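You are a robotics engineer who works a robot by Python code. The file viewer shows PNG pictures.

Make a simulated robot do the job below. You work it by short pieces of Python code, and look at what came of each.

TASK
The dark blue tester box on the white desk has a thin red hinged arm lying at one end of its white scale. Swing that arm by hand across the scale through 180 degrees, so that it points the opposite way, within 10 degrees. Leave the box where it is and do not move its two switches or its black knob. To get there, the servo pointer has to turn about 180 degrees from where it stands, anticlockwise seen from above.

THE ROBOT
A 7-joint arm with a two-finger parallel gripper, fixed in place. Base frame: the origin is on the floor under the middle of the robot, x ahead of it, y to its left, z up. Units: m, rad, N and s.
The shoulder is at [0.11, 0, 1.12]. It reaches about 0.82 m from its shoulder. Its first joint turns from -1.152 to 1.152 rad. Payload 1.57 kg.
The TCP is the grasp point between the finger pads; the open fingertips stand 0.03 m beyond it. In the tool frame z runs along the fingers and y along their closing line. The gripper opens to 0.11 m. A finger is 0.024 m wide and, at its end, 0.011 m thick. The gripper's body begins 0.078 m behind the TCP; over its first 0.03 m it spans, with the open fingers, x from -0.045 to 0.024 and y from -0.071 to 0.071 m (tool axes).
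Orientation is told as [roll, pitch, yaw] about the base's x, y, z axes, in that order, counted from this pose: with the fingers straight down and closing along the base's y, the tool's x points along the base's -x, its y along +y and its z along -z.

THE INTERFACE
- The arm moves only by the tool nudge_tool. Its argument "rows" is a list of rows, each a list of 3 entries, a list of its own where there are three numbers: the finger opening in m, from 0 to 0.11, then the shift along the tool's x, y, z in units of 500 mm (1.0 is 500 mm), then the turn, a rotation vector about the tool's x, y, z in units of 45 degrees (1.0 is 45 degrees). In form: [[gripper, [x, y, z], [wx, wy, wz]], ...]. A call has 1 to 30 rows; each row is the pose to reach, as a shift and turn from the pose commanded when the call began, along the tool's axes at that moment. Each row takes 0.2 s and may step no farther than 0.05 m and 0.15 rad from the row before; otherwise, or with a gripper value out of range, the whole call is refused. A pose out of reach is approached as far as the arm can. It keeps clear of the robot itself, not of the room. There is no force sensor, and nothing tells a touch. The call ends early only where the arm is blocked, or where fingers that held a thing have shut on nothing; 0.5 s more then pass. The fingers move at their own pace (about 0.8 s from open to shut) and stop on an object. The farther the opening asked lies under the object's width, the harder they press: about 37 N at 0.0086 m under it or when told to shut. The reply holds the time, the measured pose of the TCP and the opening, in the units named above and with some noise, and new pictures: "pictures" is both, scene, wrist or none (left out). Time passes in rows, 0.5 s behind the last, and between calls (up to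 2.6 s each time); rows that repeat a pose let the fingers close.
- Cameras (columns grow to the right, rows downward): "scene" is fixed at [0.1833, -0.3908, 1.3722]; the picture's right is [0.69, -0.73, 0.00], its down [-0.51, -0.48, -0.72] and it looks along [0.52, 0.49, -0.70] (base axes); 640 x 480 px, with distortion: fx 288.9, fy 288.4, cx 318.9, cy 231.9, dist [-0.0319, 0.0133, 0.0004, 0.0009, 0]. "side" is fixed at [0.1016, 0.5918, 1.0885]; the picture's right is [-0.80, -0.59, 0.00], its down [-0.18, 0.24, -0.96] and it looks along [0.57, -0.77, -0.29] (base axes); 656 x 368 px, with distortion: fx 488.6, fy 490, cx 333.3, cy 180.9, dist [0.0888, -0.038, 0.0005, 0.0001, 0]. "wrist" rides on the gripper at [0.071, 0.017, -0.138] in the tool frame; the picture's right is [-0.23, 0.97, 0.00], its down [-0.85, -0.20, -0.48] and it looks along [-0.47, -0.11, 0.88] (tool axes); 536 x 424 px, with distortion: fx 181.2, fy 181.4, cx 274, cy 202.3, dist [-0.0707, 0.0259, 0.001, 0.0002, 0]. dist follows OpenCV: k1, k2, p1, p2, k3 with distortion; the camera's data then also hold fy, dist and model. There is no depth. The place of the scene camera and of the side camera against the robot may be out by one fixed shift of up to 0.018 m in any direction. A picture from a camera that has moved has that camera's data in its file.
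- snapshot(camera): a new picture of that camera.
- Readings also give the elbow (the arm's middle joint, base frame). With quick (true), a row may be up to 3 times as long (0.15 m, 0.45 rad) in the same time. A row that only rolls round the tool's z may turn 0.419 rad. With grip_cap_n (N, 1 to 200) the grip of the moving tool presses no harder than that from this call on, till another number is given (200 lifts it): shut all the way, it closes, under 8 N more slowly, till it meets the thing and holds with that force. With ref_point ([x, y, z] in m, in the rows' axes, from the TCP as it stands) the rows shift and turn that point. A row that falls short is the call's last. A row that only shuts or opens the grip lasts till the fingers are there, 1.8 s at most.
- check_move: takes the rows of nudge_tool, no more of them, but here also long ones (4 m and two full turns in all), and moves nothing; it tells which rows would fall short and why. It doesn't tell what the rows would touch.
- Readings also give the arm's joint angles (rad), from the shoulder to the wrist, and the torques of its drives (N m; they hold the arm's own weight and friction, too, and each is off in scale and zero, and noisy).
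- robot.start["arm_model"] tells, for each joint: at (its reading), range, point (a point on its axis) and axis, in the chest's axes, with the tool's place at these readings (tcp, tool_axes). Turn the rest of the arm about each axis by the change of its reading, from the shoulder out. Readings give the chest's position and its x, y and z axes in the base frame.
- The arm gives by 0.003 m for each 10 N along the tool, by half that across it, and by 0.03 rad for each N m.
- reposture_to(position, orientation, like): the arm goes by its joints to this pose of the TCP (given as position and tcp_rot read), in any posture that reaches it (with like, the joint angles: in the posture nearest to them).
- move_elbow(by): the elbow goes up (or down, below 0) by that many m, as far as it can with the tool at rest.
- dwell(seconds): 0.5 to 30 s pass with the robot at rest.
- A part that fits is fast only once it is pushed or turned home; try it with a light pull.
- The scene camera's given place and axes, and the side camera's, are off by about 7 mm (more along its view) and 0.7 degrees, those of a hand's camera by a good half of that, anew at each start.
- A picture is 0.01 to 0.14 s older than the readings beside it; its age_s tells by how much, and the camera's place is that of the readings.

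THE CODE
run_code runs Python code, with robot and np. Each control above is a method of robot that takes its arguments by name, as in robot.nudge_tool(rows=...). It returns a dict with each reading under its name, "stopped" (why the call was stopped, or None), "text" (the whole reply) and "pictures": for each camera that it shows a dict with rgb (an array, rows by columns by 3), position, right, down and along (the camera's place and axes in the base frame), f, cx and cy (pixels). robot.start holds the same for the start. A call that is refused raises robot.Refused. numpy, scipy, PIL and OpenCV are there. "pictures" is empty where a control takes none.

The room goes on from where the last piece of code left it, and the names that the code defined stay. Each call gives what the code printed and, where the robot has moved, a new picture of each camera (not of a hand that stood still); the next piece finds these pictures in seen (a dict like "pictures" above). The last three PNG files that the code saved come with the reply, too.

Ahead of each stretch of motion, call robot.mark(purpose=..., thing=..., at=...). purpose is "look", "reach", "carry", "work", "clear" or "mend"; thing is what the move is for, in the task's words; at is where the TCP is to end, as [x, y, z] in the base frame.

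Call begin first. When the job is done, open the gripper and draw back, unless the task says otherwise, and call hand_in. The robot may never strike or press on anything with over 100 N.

Request:
begin()

```text
The code runs in /workdir/runs/start0.
t: 0.0
position: [0.3838, -0.1562, 0.9688]
tcp_rot: [-0.001, 0.0, -0.001]
finger_gap: 0.1098
joint angles: [0.351, 0.469, -0.026, 2.189, 0.024, 0.483, -0.396]
joint torques: [0.03, -7.53, -0.42, -2.42, -0.25, -0.02, 0.01]
elbow: [0.2771, -0.0625, 1.4095]
chest position: [0.1097, 0.0003, 1.1204]
chest axes: [[1.0, -0.0002, 0.0], [0.0002, 1.0, 0.0], [0.0, 0.0, 1.0]]
at 0 s; pictures: scene, wrist, side
```

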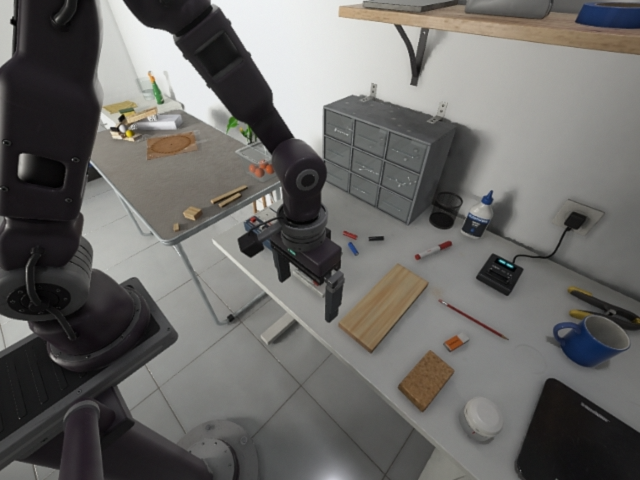

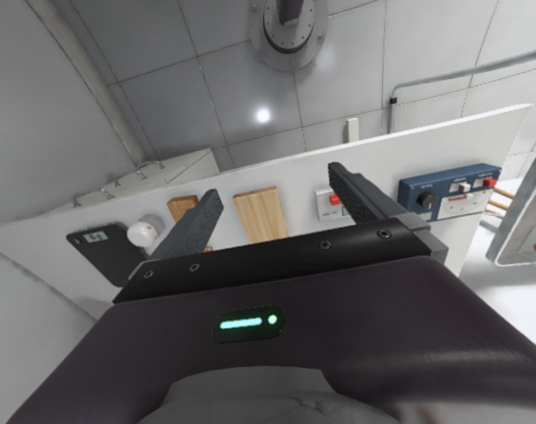

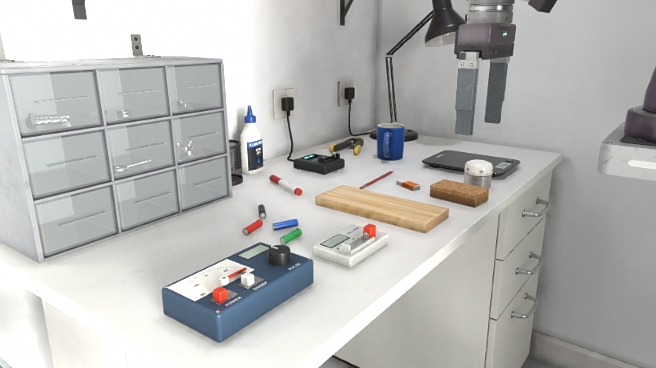

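```python
import cv2, json
from PIL import Image
S=robot.start
print(S.keys())
print(S['text'])
print(S['arm_model'])
for k,p in S['pictures'].items():
    print(k,{a:(b if a!='rgb' else b.shape) for a,b in p.items()})
def crop(p,x0,y0,x1,y1,s,name,grid=None):
    im=p['rgb'][y0:y1,x0:x1]
    im=cv2.resize(np.ascontiguousarray(im),None,fx=s,fy=s,interpolation=cv2.INTER_CUBIC)
    Image.fromarray(im).save(name)
crop(S['pictures']['side'],150,220,330,350,6,'a.png')
crop(S['pictures']['wrist'],385,145,525,245,7,'b.png')
crop(S['pictures']['scene'],220,180,360,320,6,'c.png')
```

```text
dict_keys(['stopped', 'text', 't', 'position', 'tcp_rot', 'finger_gap', 'joint angles', 'joint torques', 'elbow', 'chest position', 'chest axes', 'pictures', 'arm_model'])
t: 0.0
position: [0.3838, -0.1562, 0.9688]
tcp_rot: [-0.001, 0.0, -0.001]
finger_gap: 0.1098
joint angles: [0.351, 0.469, -0.026, 2.189, 0.024, 0.483, -0.396]
joint torques: [0.03, -7.53, -0.42, -2.42, -0.25, -0.02, 0.01]
elbow: [0.2771, -0.0625, 1.4095]
chest position: [0.1097, 0.0003, 1.1204]
chest axes: [[1.0, -0.0002, 0.0], [0.0002, 1.0, 0.0], [0.0, 0.0, 1.0]]
{'at': [0.35116, 0.46984, -0.02601, 2.18812, 0.02531, 0.48381, -0.39654], 'range': [[-1.11701, 1.11701], [-1.46608, 2.05949], [-2.56563, 2.56563], [0.03491, 2.56563], [-2.86234, 2.86234], [-2.00713, 2.00713], [-3.00197, 3.00197]], 'point': [[0.0, 0.0, -0.114], [0.0, 0.0, 0.0], [0.0429, -0.0157, 0.09], [0.1653, -0.0613, 0.2878], [0.221, -0.0839, 0.2313], [0.2742, -0.1564, 0.0846], [0.2742, -0.1564, 0.0206]], 'axis': [[0.0, 0.0, -1.0], [0.344, 0.939, 0.0], [0.4251, -0.1557, 0.8916], [0.3656, 0.9307, -0.0118], [0.429, -0.1797, -0.8852], [0.3864, 0.9223, 0.0], [0.0001, 0.0, -1.0]], 'slides': [False, False, False, False, False, False, False], 'tcp': [0.2742, -0.1565,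 -0.1524], 'tool_axes': [[-1.0, 0.0002, -0.0001], [0.0002, 1.0, 0.0], [0.0001, 0.0, -1.0]]}
scene {'position': array([ 0.1833, -0.3908,  1.3722]), 'right': array([ 0.6864, -0.7272,  0.    ]), 'down': array([-0.5057, -0.4772, -0.7187]), 'along': array([ 0.5227,  0.4933, -0.6953]), 'f': 288.9, 'cx': 318.9, 'cy': 231.9, 'fy': 288.4, 'dist': array([-0.0319,  0.0133,  0.0004,  0.0009,  0.    ]), 'model': 'radial', 'age_s': 0.091, 'rgb': (480, 640, 3)}
wrist {'position': array([ 0.3115, -0.1388,  1.1063]), 'right': array([ 2.289e-01,  9.735e-01, -2.000e-04]), 'down': array([ 0.855 , -0.201 ,  0.4781]), 'along': array([ 0.4653, -0.1096, -0.8784]), 'f': 181.2, 'cx': 274.0, 'cy': 202.3, 'fy': 181.4, 'dist': array([-0.0707,  0.0259,  0.001 ,  0.0002,  0.    ]), 'model': 'radial', 'age_s': 0.073, 'rgb': (424, 536, 3)}
side {'position': array([0.1016, 0.5918, 1.0885]), 'right': array([-0.8038, -0.5949,  0.    ]), 'down': array([-0.1754,  0.237 , -0.9555]), 'along': array([ 0.5684, -0.7681, -0.2948]), 'f': 488.6, 'cx': 333.3, 'cy': 180.9, 'fy': 490.0, 'dist': array([ 0.0888, -0.038 ,  0.0005,  0.0001,  0.    ]), 'model': 'radial', 'age_s': 0.097, 'rgb': (368, 656, 3)}
at 0 s; pictures: a.png, b.png, c.png
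```

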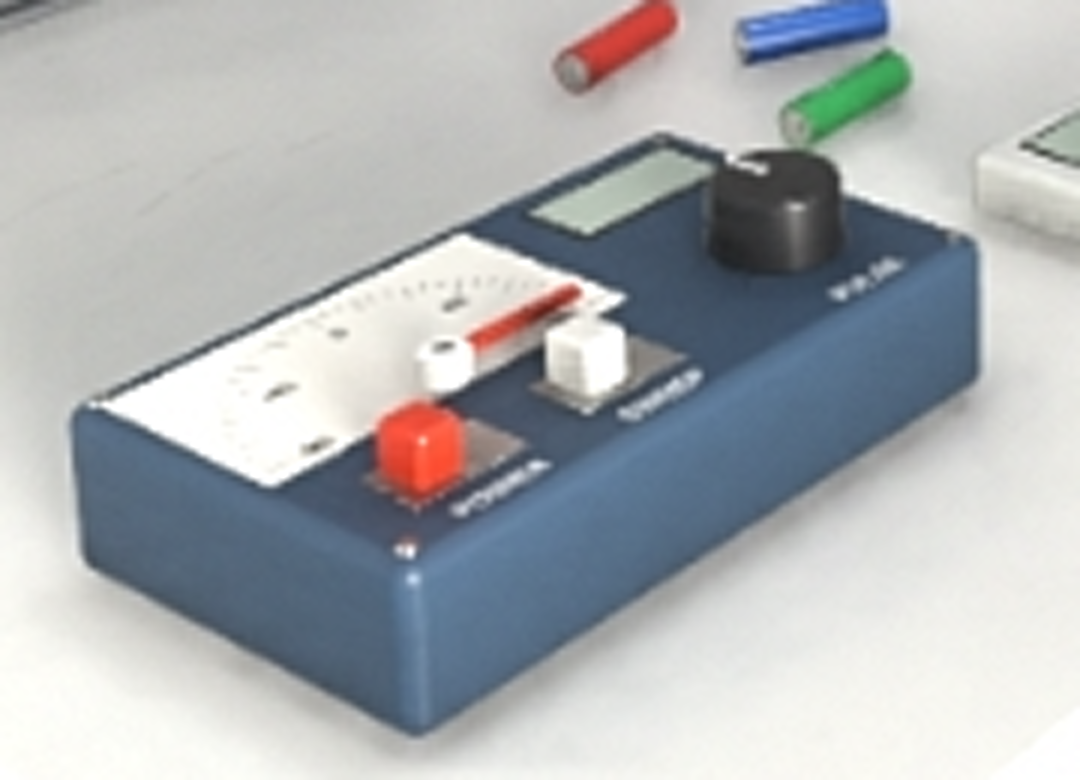

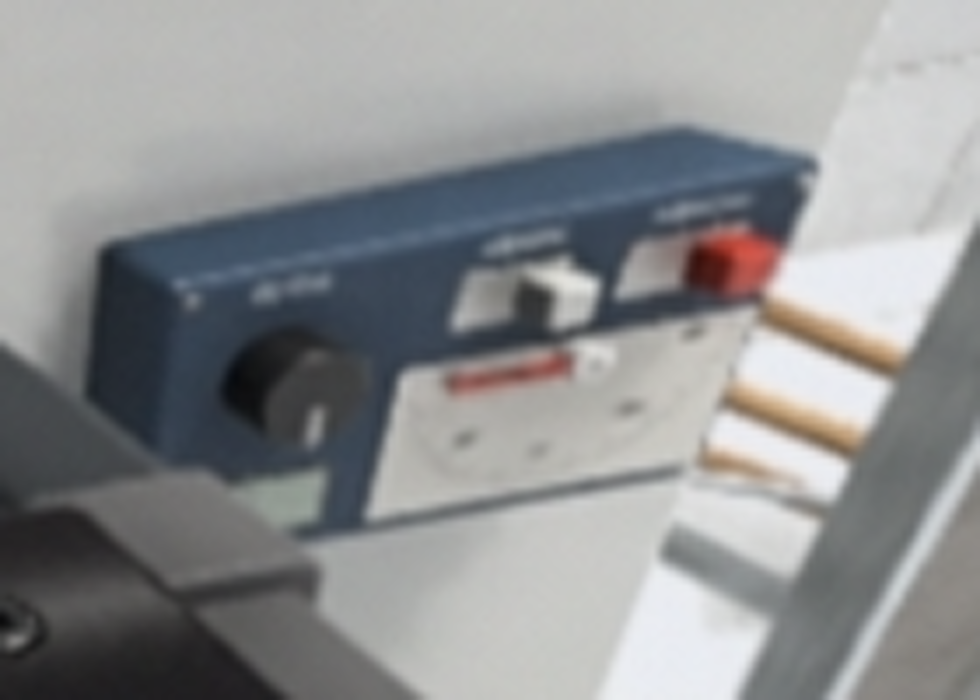

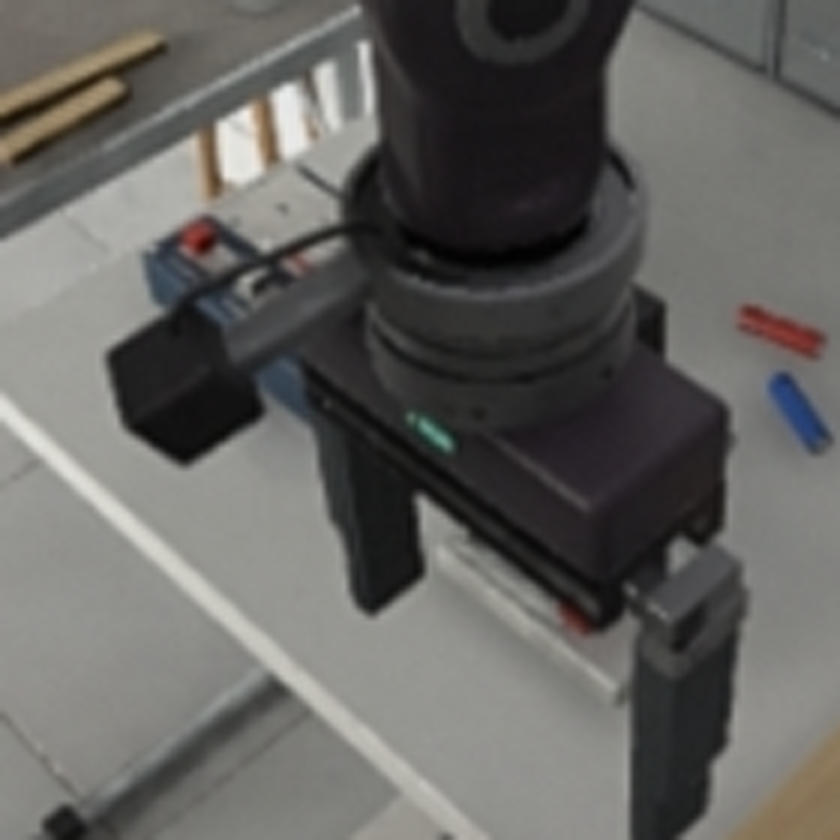

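```python
from scipy.spatial.transform import Rotation as Rot
from scipy.optimize import least_squares
def KD(p): return np.array([[p['f'],0,p['cx']],[0,p['fy'],p['cy']],[0,0,1.]]),np.array(p['dist'],float)
def RC(p): return np.array([p['right'],p['down'],p['along']])
def ray(p,uv):
    K,D=KD(p); n=cv2.undistortPointsIter(np.array([[uv]],float),K,D,None,None,(3,100,1e-10))[0,0]
    d=RC(p).T@np.array([n[0],n[1],1.]); return np.array(p['position']),d/np.linalg.norm(d)
def proj(p,X):
    K,D=KD(p); X=np.atleast_2d(X).astype(float); c=(X-p['position'])@RC(p).T
    return cv2.projectPoints(c,np.zeros(3),np.zeros(3),K,D)[0][:,0]
def tri(obs):
    A=np.zeros((3,3));b=np.zeros(3);rs=[ray(p,uv) for p,uv in obs]
    for o,d in rs:
        M=np.eye(3)-np.outer(d,d);A+=M;b+=M@o
    X=np.linalg.solve(A,b)
    return X,[round(float(np.linalg.norm(np.cross(X-o,d))),4) for o,d in rs]
def onz(p,uv,z):
    o,d=ray(p,uv);return o+d*(z-o[2])/d[2]
def unc(x0,y0,s): return lambda u,v:(x0+(u+.5)/s-.5,y0+(v+.5)/s-.5)
a=unc(150,220,6);b=unc(385,145,7);c=unc(220,180,6)
sd,wr,sc=[S['pictures'][k] for k in('side','wrist','scene')]
np.set_printoptions(precision=4,suppress=True)
pts={'hub':[(sd,a(443,346)),(wr,b(598,360))],
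'tip':[(sd,a(578,290)),(wr,b(452,384))],
'red':[(sd,a(420,415)),(wr,b(750,263)),(sc,c(199,232))],
'white':[(sd,a(587,332)),(wr,b(574,297))],
'knob':[(sd,a(775,172)),(wr,b(315,395))],
'screw_near_left':[(sd,a(405,549)),(wr,b(806,180)),(sc,c(153,252))],
'screw_near_right':[(sd,a(955,236)),(wr,b(190,299))],
'scale_nr':[(sd,a(629,298)),(wr,b(400,370))],
'scale_fr':[(sd,a(463,234)),(wr,b(366,521))],
'scale_nl':[(sd,a(268,488)),(wr,b(757,306))],
'redbat':[(sd,a(620,42)),(sc,c(782,333))],
'bluebat':[(sd,a(815,28)),(sc,c(800,412))],
}
for k,o in pts.items(): print(k,*tri(o))
```

```text
hub [0.5566 0.2182 0.7848] [0.0027, 0.0027]
tip [0.5567 0.1794 0.7822] [0.0032, 0.0032]
red [0.5351 0.2385 0.7816] [0.0022, 0.0123, 0.0135]
white [0.5302 0.2012 0.7889] [0.0026, 0.0026]
knob [0.5426 0.1282 0.795 ] [0.0023, 0.0023]
screw_near_left [0.518  0.2586 0.7679] [0.0017, 0.0133, 0.0142]
screw_near_right [0.5124 0.1001 0.7768] [0.0034, 0.0034]
scale_nr [0.5523 0.168  0.7766] [0.003, 0.003]
scale_fr [0.6079 0.1681 0.7771] [0.0034, 0.0034]
scale_nl [0.5537 0.2673 0.7761] [0.0032, 0.0032]
redbat [ 0.7318 -0.0113  0.7284] [0.0062, 0.0062]
bluebat [ 0.6908 -0.0557  0.7297] [0.0047, 0.0047]
at 0 s; pictures: none, as the robot has not moved
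```

```python
def avg(cam,n=8):
    ps=[];rs=[]
    for i in range(n):
        r=robot.snapshot(camera=cam);ps.append(r['pictures'][cam]);rs.append(r)
    p=dict(ps[0]);p['rgbf']=np.mean([q['rgb'].astype(np.float32) for q in ps],0);p['rgb']=np.clip(p['rgbf']+.5,0,255).astype(np.uint8)
    for k in('position','right','down','along'):p[k]=np.mean([q[k] for q in ps],0)
    if 'position' in rs[0]:
        p['tcp']=np.mean([r['position'] for r in rs],0);p['rpy']=np.mean([r['tcp_rot'] for r in rs],0);p['gap']=np.mean([r['finger_gap'] for r in rs])
    p['text']=rs[-1]['text']
    p['sd']=np.std([q['position'] for q in ps],0)
    return p
W0=avg('wrist');SD0=avg('side');SC0=avg('scene')
print(W0['text'],W0['position'],W0['sd'],W0.get('tcp'),W0.get('rpy'))
R0=np.diag([-1.,1,-1])
def Rt(rpy): return Rot.from_euler('xyz',rpy).as_matrix()@R0
def show(p,x0,y0,x1,y1,s,name,pts=None,gamma=1,uv=None):
    im=p.get('rgbf',p['rgb'].astype(np.float32))[y0:y1,x0:x1]
    im=cv2.resize(np.ascontiguousarray(im),None,fx=s,fy=s,interpolation=cv2.INTER_CUBIC)
    im=(255*(np.clip(im,0,255)/255)**gamma).astype(np.uint8)
    L=[]
    if pts is not None: L+=list(proj(p,np.array(pts)))
    if uv is not None: L+=list(uv)
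    for u,v in L:
        cv2.circle(im,(int(round((u-x0+.5)*s-.5)),int(round((v-y0+.5)*s-.5))),3,(0,255,0),-1)
    Image.fromarray(im).save(name)
tips=[np.array(S['position'])+Rt(S['tcp_rot'])@np.array([x,y,.03]) for x in(-.012,.012) for y in(-.066,-.055,.055,.066)]
show(W0,160,170,250,260,10,'a.png',tips,.7)
show(W0,310,145,400,235,10,'b.png',tips,.7)
show(SD0,190,250,280,320,12,'c.png')
```

```text
taken [ 0.3115 -0.1388  1.1063] [0. 0. 0.] None None
at 0 s; pictures: a.png, b.png, c.png
```

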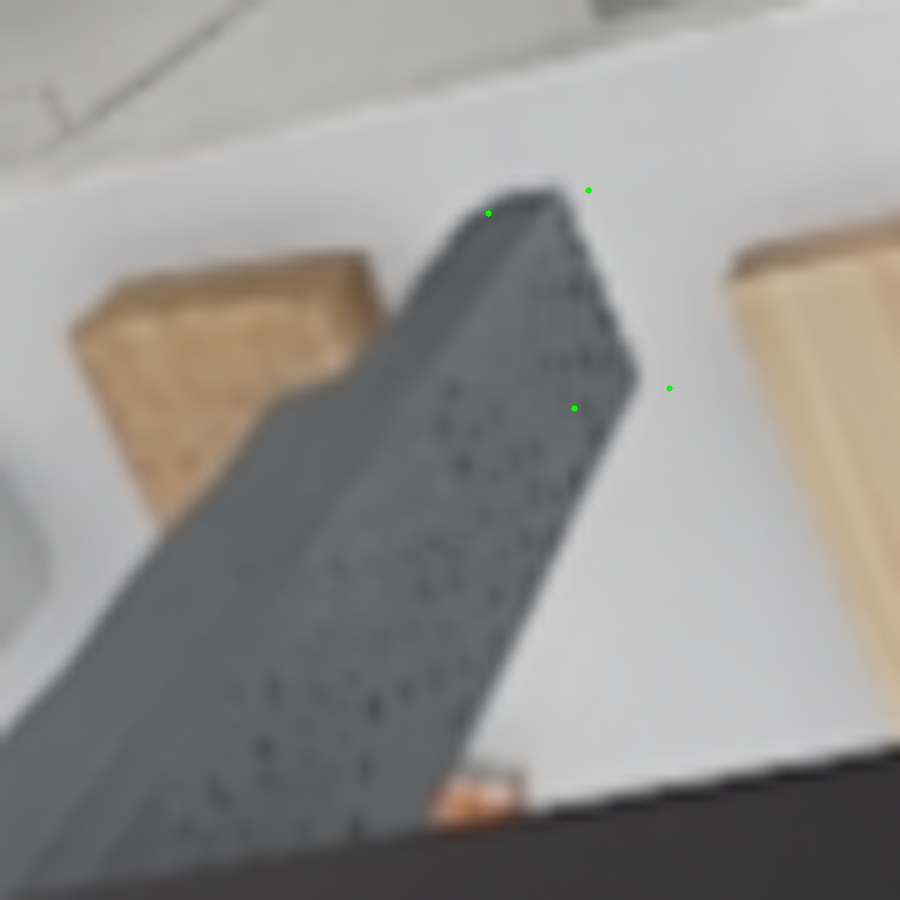

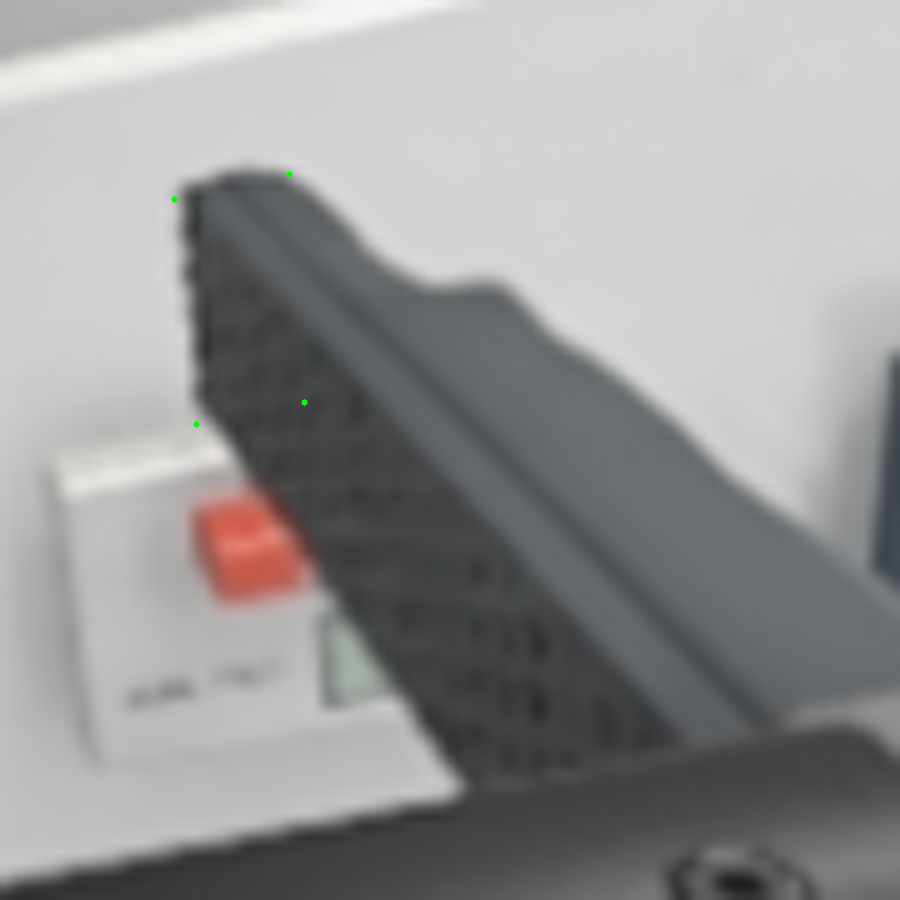

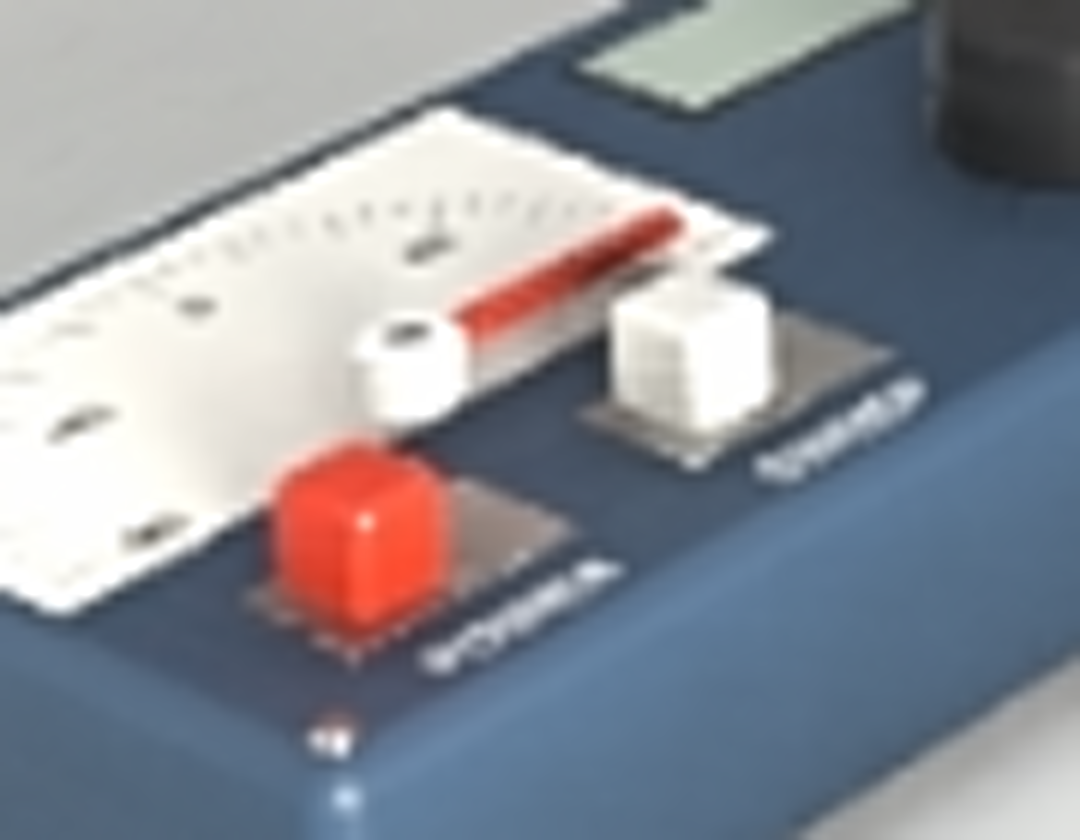

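```python
cmd={'p':np.array(S['position'],float),'R':Rt([0,0,0])}
def mkrows(poses):
    rows=[]
    for g,p,R in poses:
        d=cmd['R'].T@(np.array(p)-cmd['p']);w=Rot.from_matrix(cmd['R'].T@R).as_rotvec()
        rows.append([float(g),(d/.5).tolist(),(w/(np.pi/4)).tolist()])
    return rows
def go(poses,**kw):
    r=robot.nudge_tool(rows=mkrows(poses),**kw)
    cmd['p']=np.array(poses[-1][1],float);cmd['R']=poses[-1][2]
    print(r['text'],r['stopped'],'\ncmd',cmd['p']);return r
def ease(t): return t*t*(3-2*t)
p0=cmd['p'].copy();p1=np.array([0.553,0.172,0.885]);N=18
poses=[]
for i in range(1,N+1):
    s=ease(i/N);p=p0+(p1-p0)*s;p[2]=p0[2]+(p1[2]-p0[2])*s**2
    poses.append((0.11+(0.03-0.11)*s,p,Rt([0,0,-np.pi/2*s])))
ck=robot.check_move(rows=mkrows(poses));print(ck['text'])
print('cabinet',tri([(sd,(4,73)),(sc,(324,107))]),tri([(sd,(222,59)),(sc,(430,144))]))
```

```text
every row is in reach
cabinet (array([0.9151, 0.2778, 1.0129]), [0.0107, 0.0107]) (array([ 0.9047, -0.115 ,  1.0196]), [0.0098, 0.0098])
at 0 s; pictures: scene, wrist, side
```

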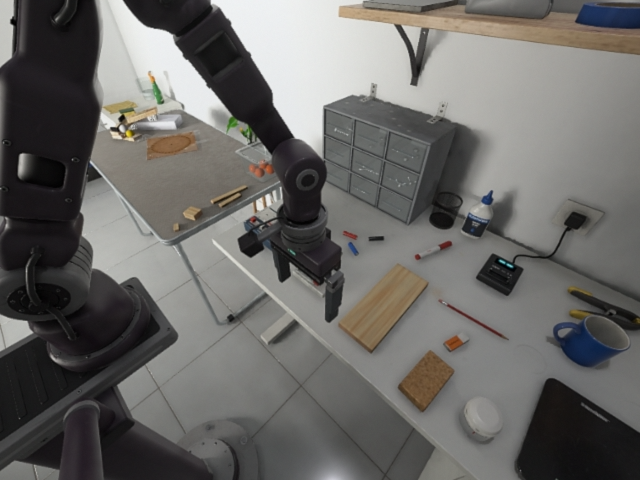

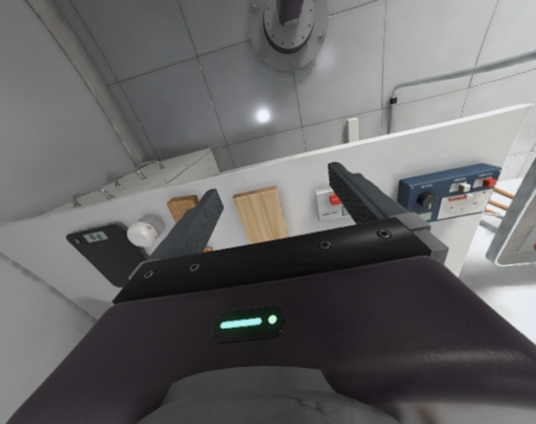

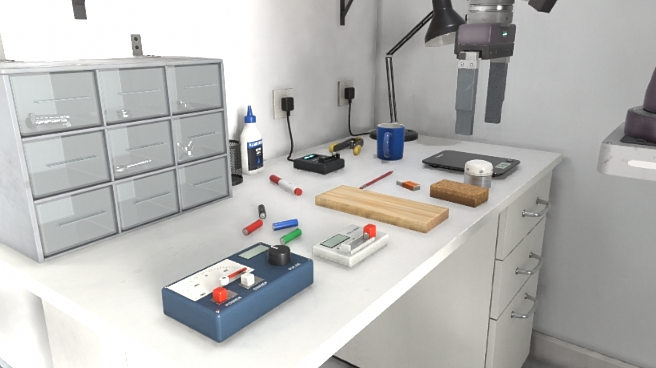

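```python
robot.mark(purpose='reach',thing='thin red hinged arm',at=p1.tolist())
r1=go(poses,pictures='wrist')
W1=avg('wrist');SD1=avg('side');SC1=avg('scene')
print(W1['position'],W1['sd'],r1['pictures']['wrist']['position'])
show(W1,200,100,360,260,6,'a.png',None,.8)
show(SD1,150,140,330,350,5,'b.png')
show(SC1,230,150,340,260,9,'c.png',None,.8)
```

```text
t: 4.0
position: [0.5531, 0.1722, 0.8816]
tcp_rot: [-0.002, 0.003, -1.569]
finger_gap: 0.0301
joint angles: [-0.675, 1.051, -0.414, 1.36, 0.494, 0.834, 1.682]
joint torques: [0.04, -11.85, -1.92, -2.66, -0.36, -0.14, -0.06]
elbow: [0.3559, 0.183, 1.2652]
joints allow a turn about the tool's z of: [1.571, -5.934]
chest position: [0.1097, 0.0003, 1.1204]
chest axes: [[1.0, 0.0, 0.0], [0.0, 1.0, 0.0], [0.0, 0.0, 1.0]] None 
cmd [0.553 0.172 0.885]
[0.5673 0.2434 1.0211] [0. 0. 0.] [0.5673 0.2434 1.0211]
at 4 s; pictures: scene, wrist, side, a.png, b.png, c.png
```

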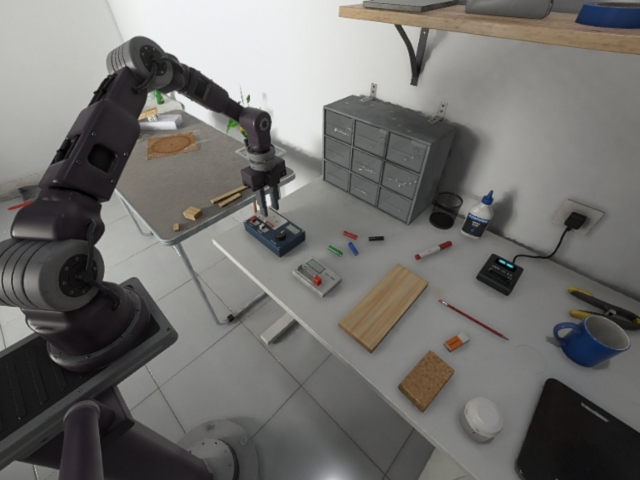

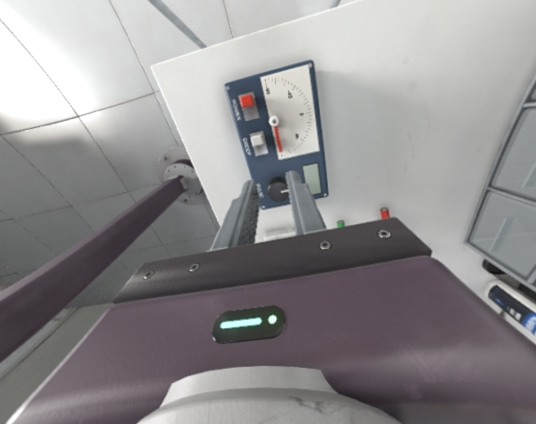

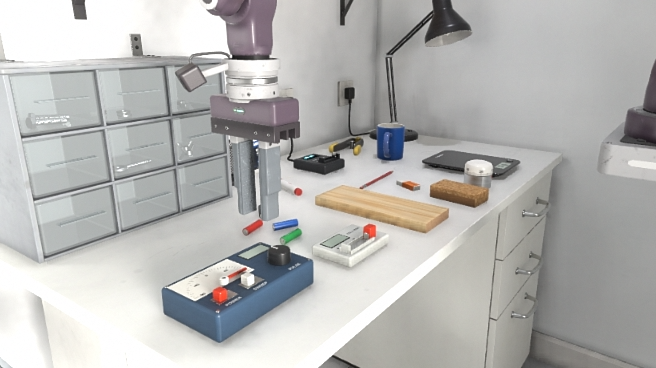

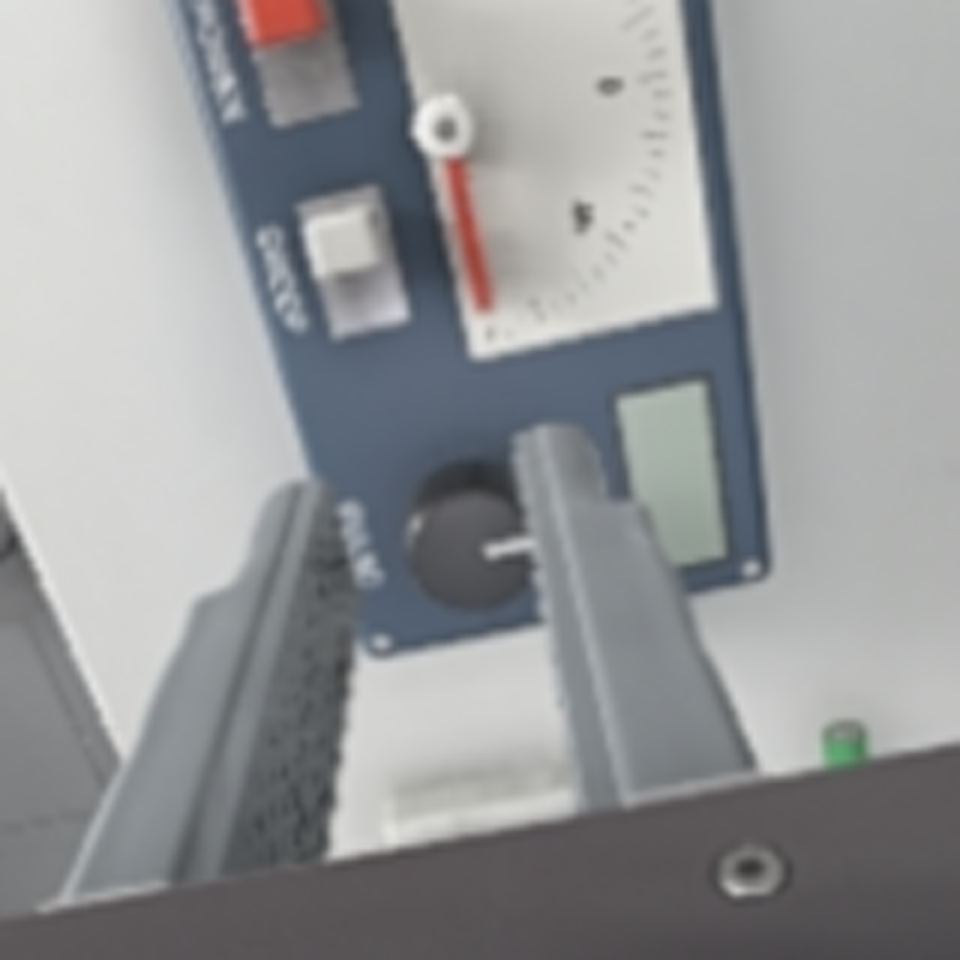

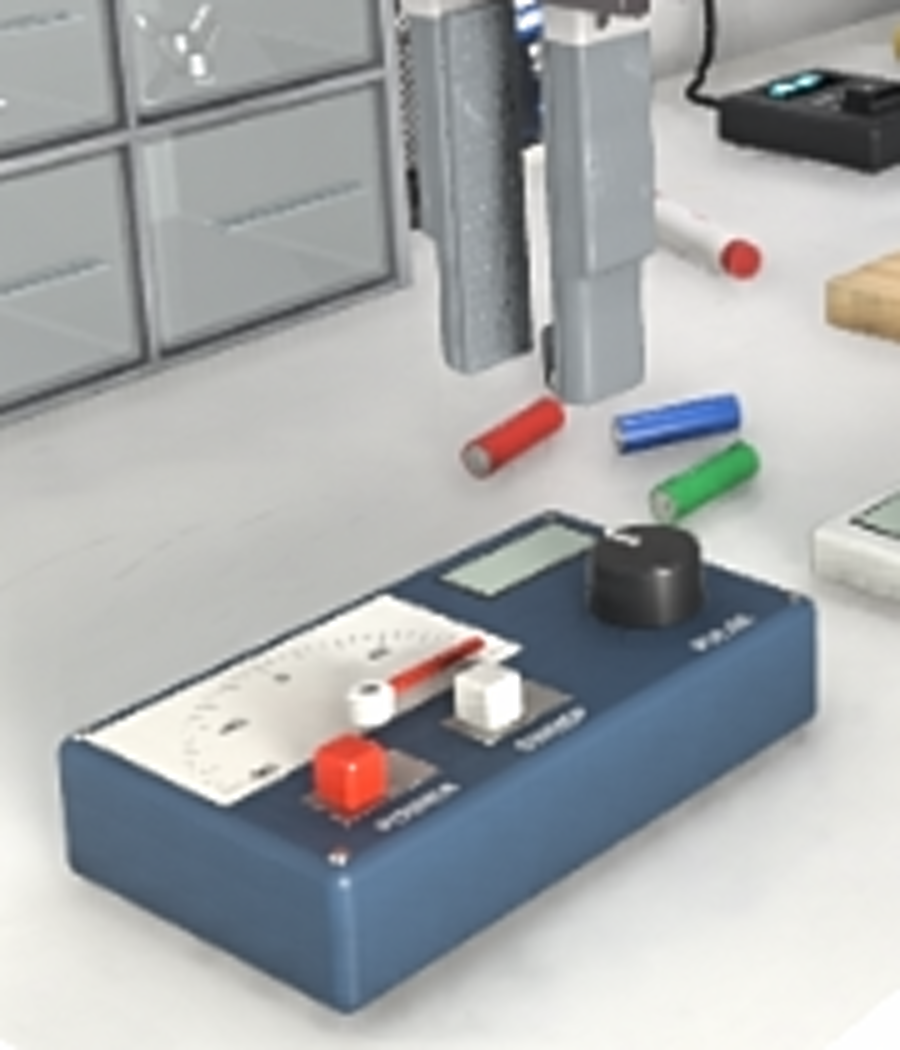

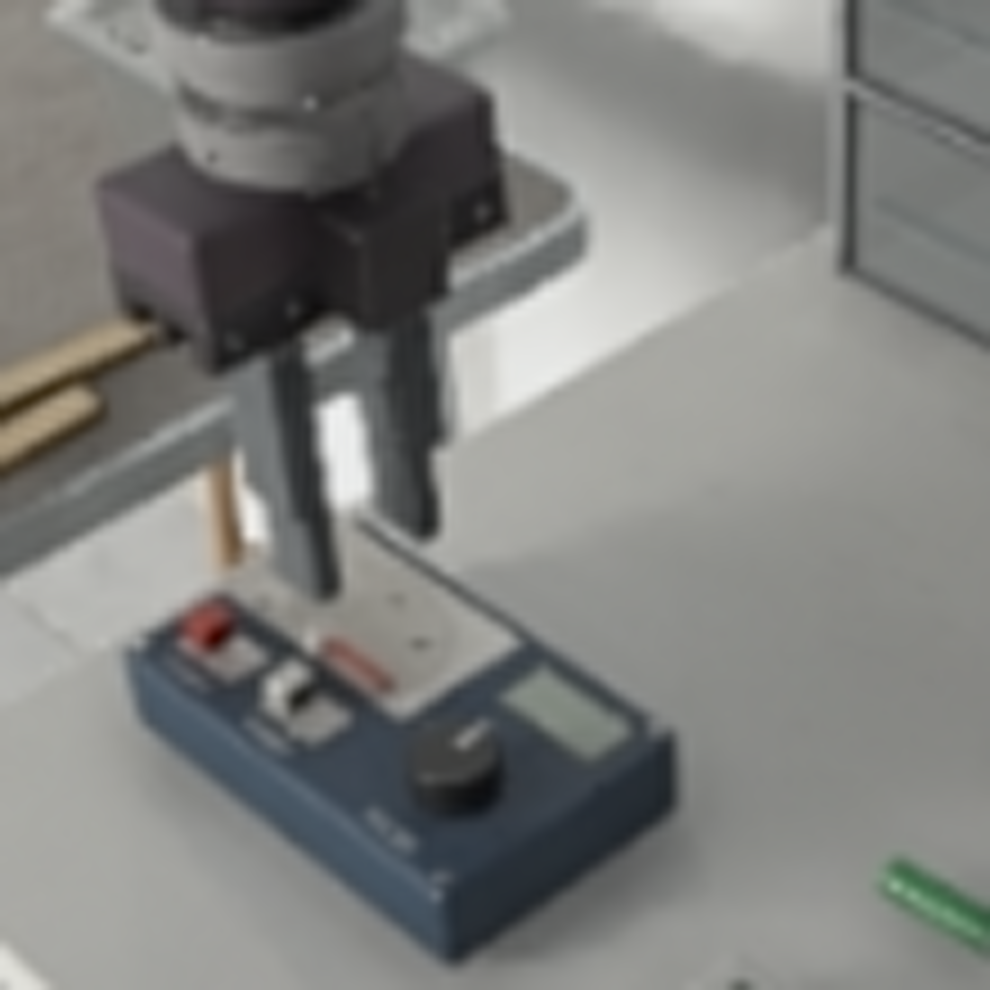

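```python
AM=S['arm_model']
def fk(q,ch=(0.1097,0.0003,1.1204)):
    R=np.eye(3);t=np.zeros(3)
    for i in range(7):
        ax=np.array(AM['axis'][i]);ax/=np.linalg.norm(ax);pt=np.array(AM['point'][i])
        Ri=Rot.from_rotvec(ax*(q[i]-AM['at'][i])).as_matrix()
        t=t+R@(pt-Ri@pt);R=R@Ri
    return R@np.array(AM['tcp'])+t+np.array(ch),R@np.array(AM['tool_axes']).T
def rep(r,W):
    p,R=fk(r['joint angles']);print('fk',p,Rot.from_matrix(R@R0).as_euler('xyz'),'read',r['position'],r['tcp_rot'],r['joint angles'])
    print(' cam in tool fk',R.T@(W['position']-p),(RC(W)@R).ravel())
    R=Rt(r['tcp_rot']);print(' cam in tool rd',R.T@(W['position']-r['position']),(RC(W)@R).ravel())
rep(S,W0);rep(r1,W1)
print(robot.snapshot(camera='wrist').keys())
show(W1,215,50,335,140,9,'a.png',None,1)
show(W1,225,130,345,220,9,'b.png',None,1)
show(SD1,220,160,300,230,13,'c.png')
```

```text
fk [ 0.3839 -0.1563  0.9682] [-0.0008 -0.0006  0.0006] read [0.3838, -0.1562, 0.9688] [-0.001, 0.0, -0.001] [0.351, 0.469, -0.026, 2.189, 0.024, 0.483, -0.396]
 cam in tool fk [ 0.0723  0.0174 -0.1382] [-0.2295  0.9734 -0.0005 -0.8552 -0.2019 -0.4774 -0.4647 -0.1091  0.8788]
 cam in tool rd [ 0.0723  0.0172 -0.1375] [-0.2279  0.9737 -0.0008 -0.8552 -0.2006 -0.4779 -0.4654 -0.1083  0.8785]
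fk [0.5521 0.1713 0.8826] [-0.0018  0.0016 -1.5694] read [0.5531, 0.1722, 0.8816] [-0.002, 0.003, -1.569] [-0.675, 1.051, -0.414, 1.36, 0.494, 0.834, 1.682]
 cam in tool fk [ 0.0723  0.015  -0.1384] [-0.2267  0.974  -0.0001 -0.856  -0.1994 -0.4771 -0.4647 -0.1081  0.8789]
 cam in tool rd [ 0.0716  0.014  -0.1393] [-0.2272  0.9739 -0.0006 -0.8552 -0.1999 -0.4783 -0.4659 -0.1081  0.8782]
dict_keys(['stopped', 'text', 'taken', 'pictures'])
at 4 s; pictures: a.png, b.png, c.png
```

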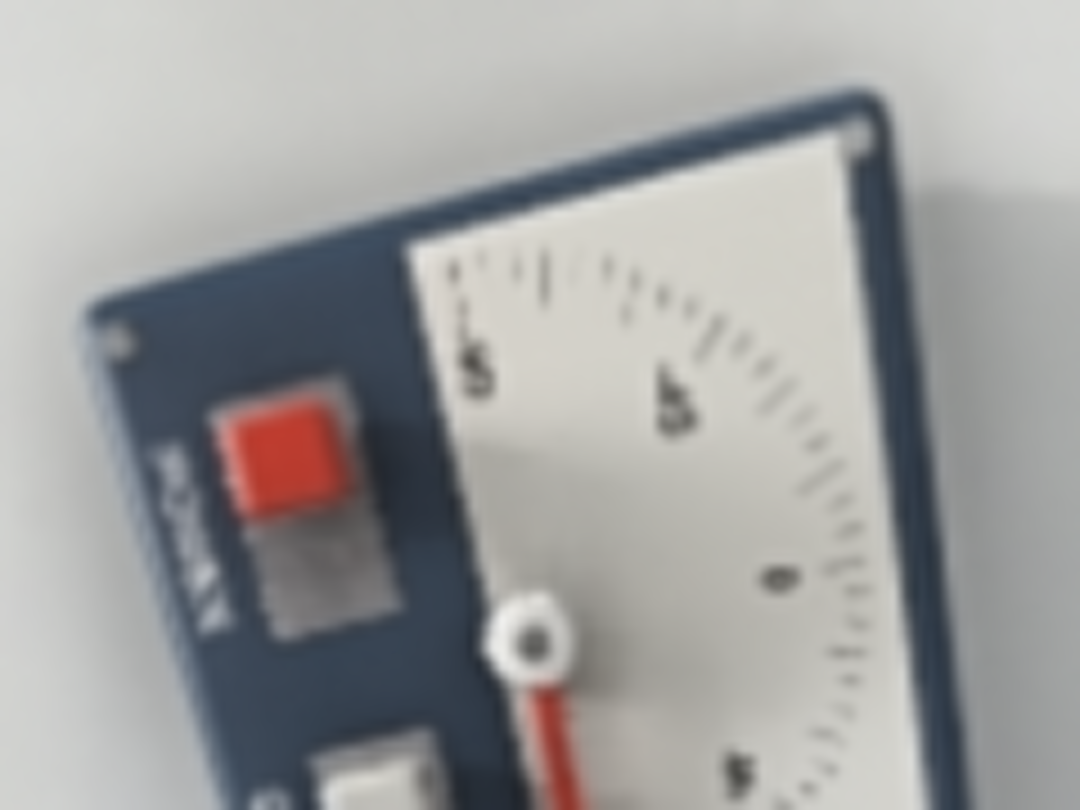

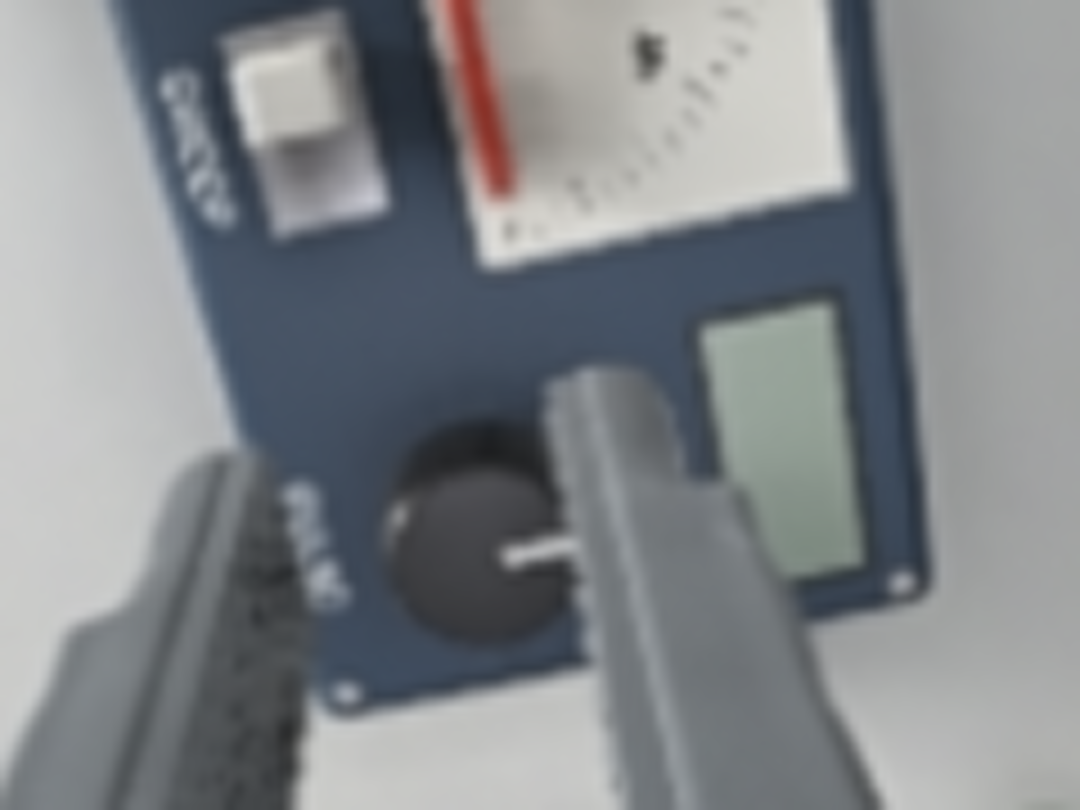

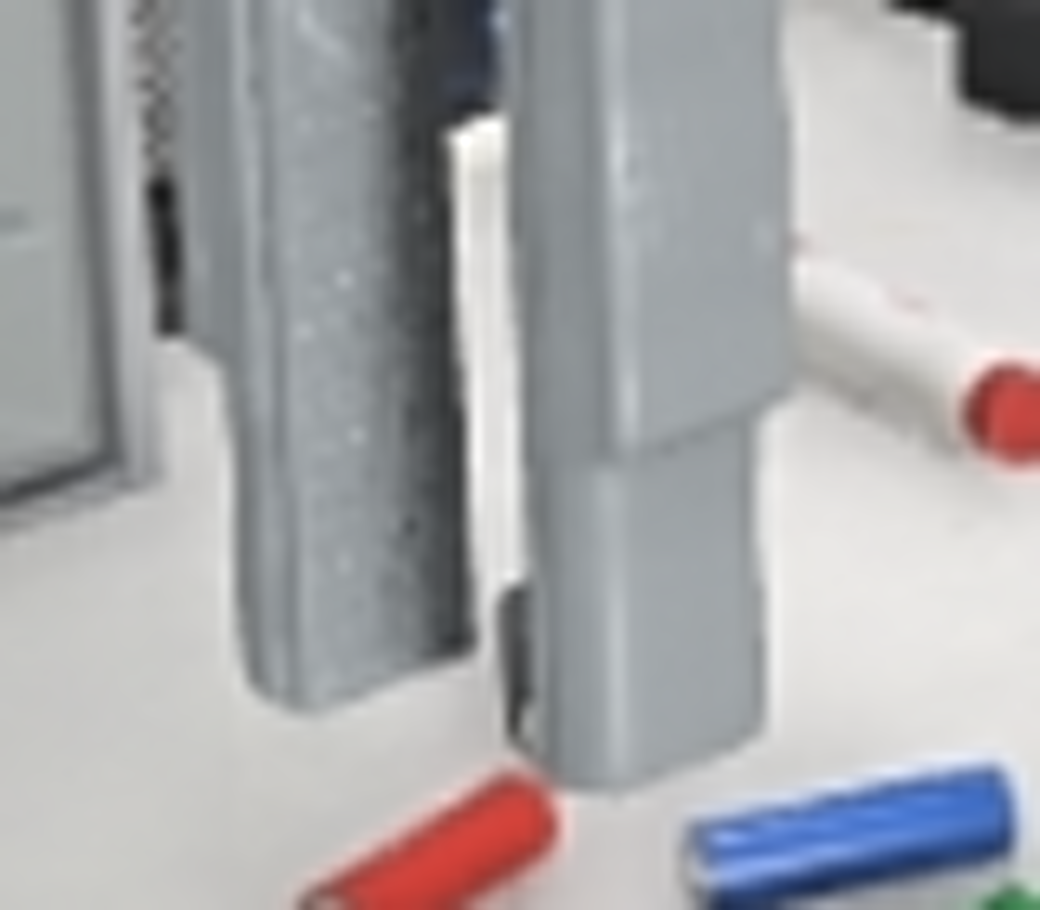

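```python
show(SD1,155,235,320,325,8,'a.png',None,1)
show(W0,395,155,510,230,11,'b.png',None,1)
show(SD0,445,70,520,145,12,'c.png')
```

```text
at 4 s; pictures: a.png, b.png, c.png
```

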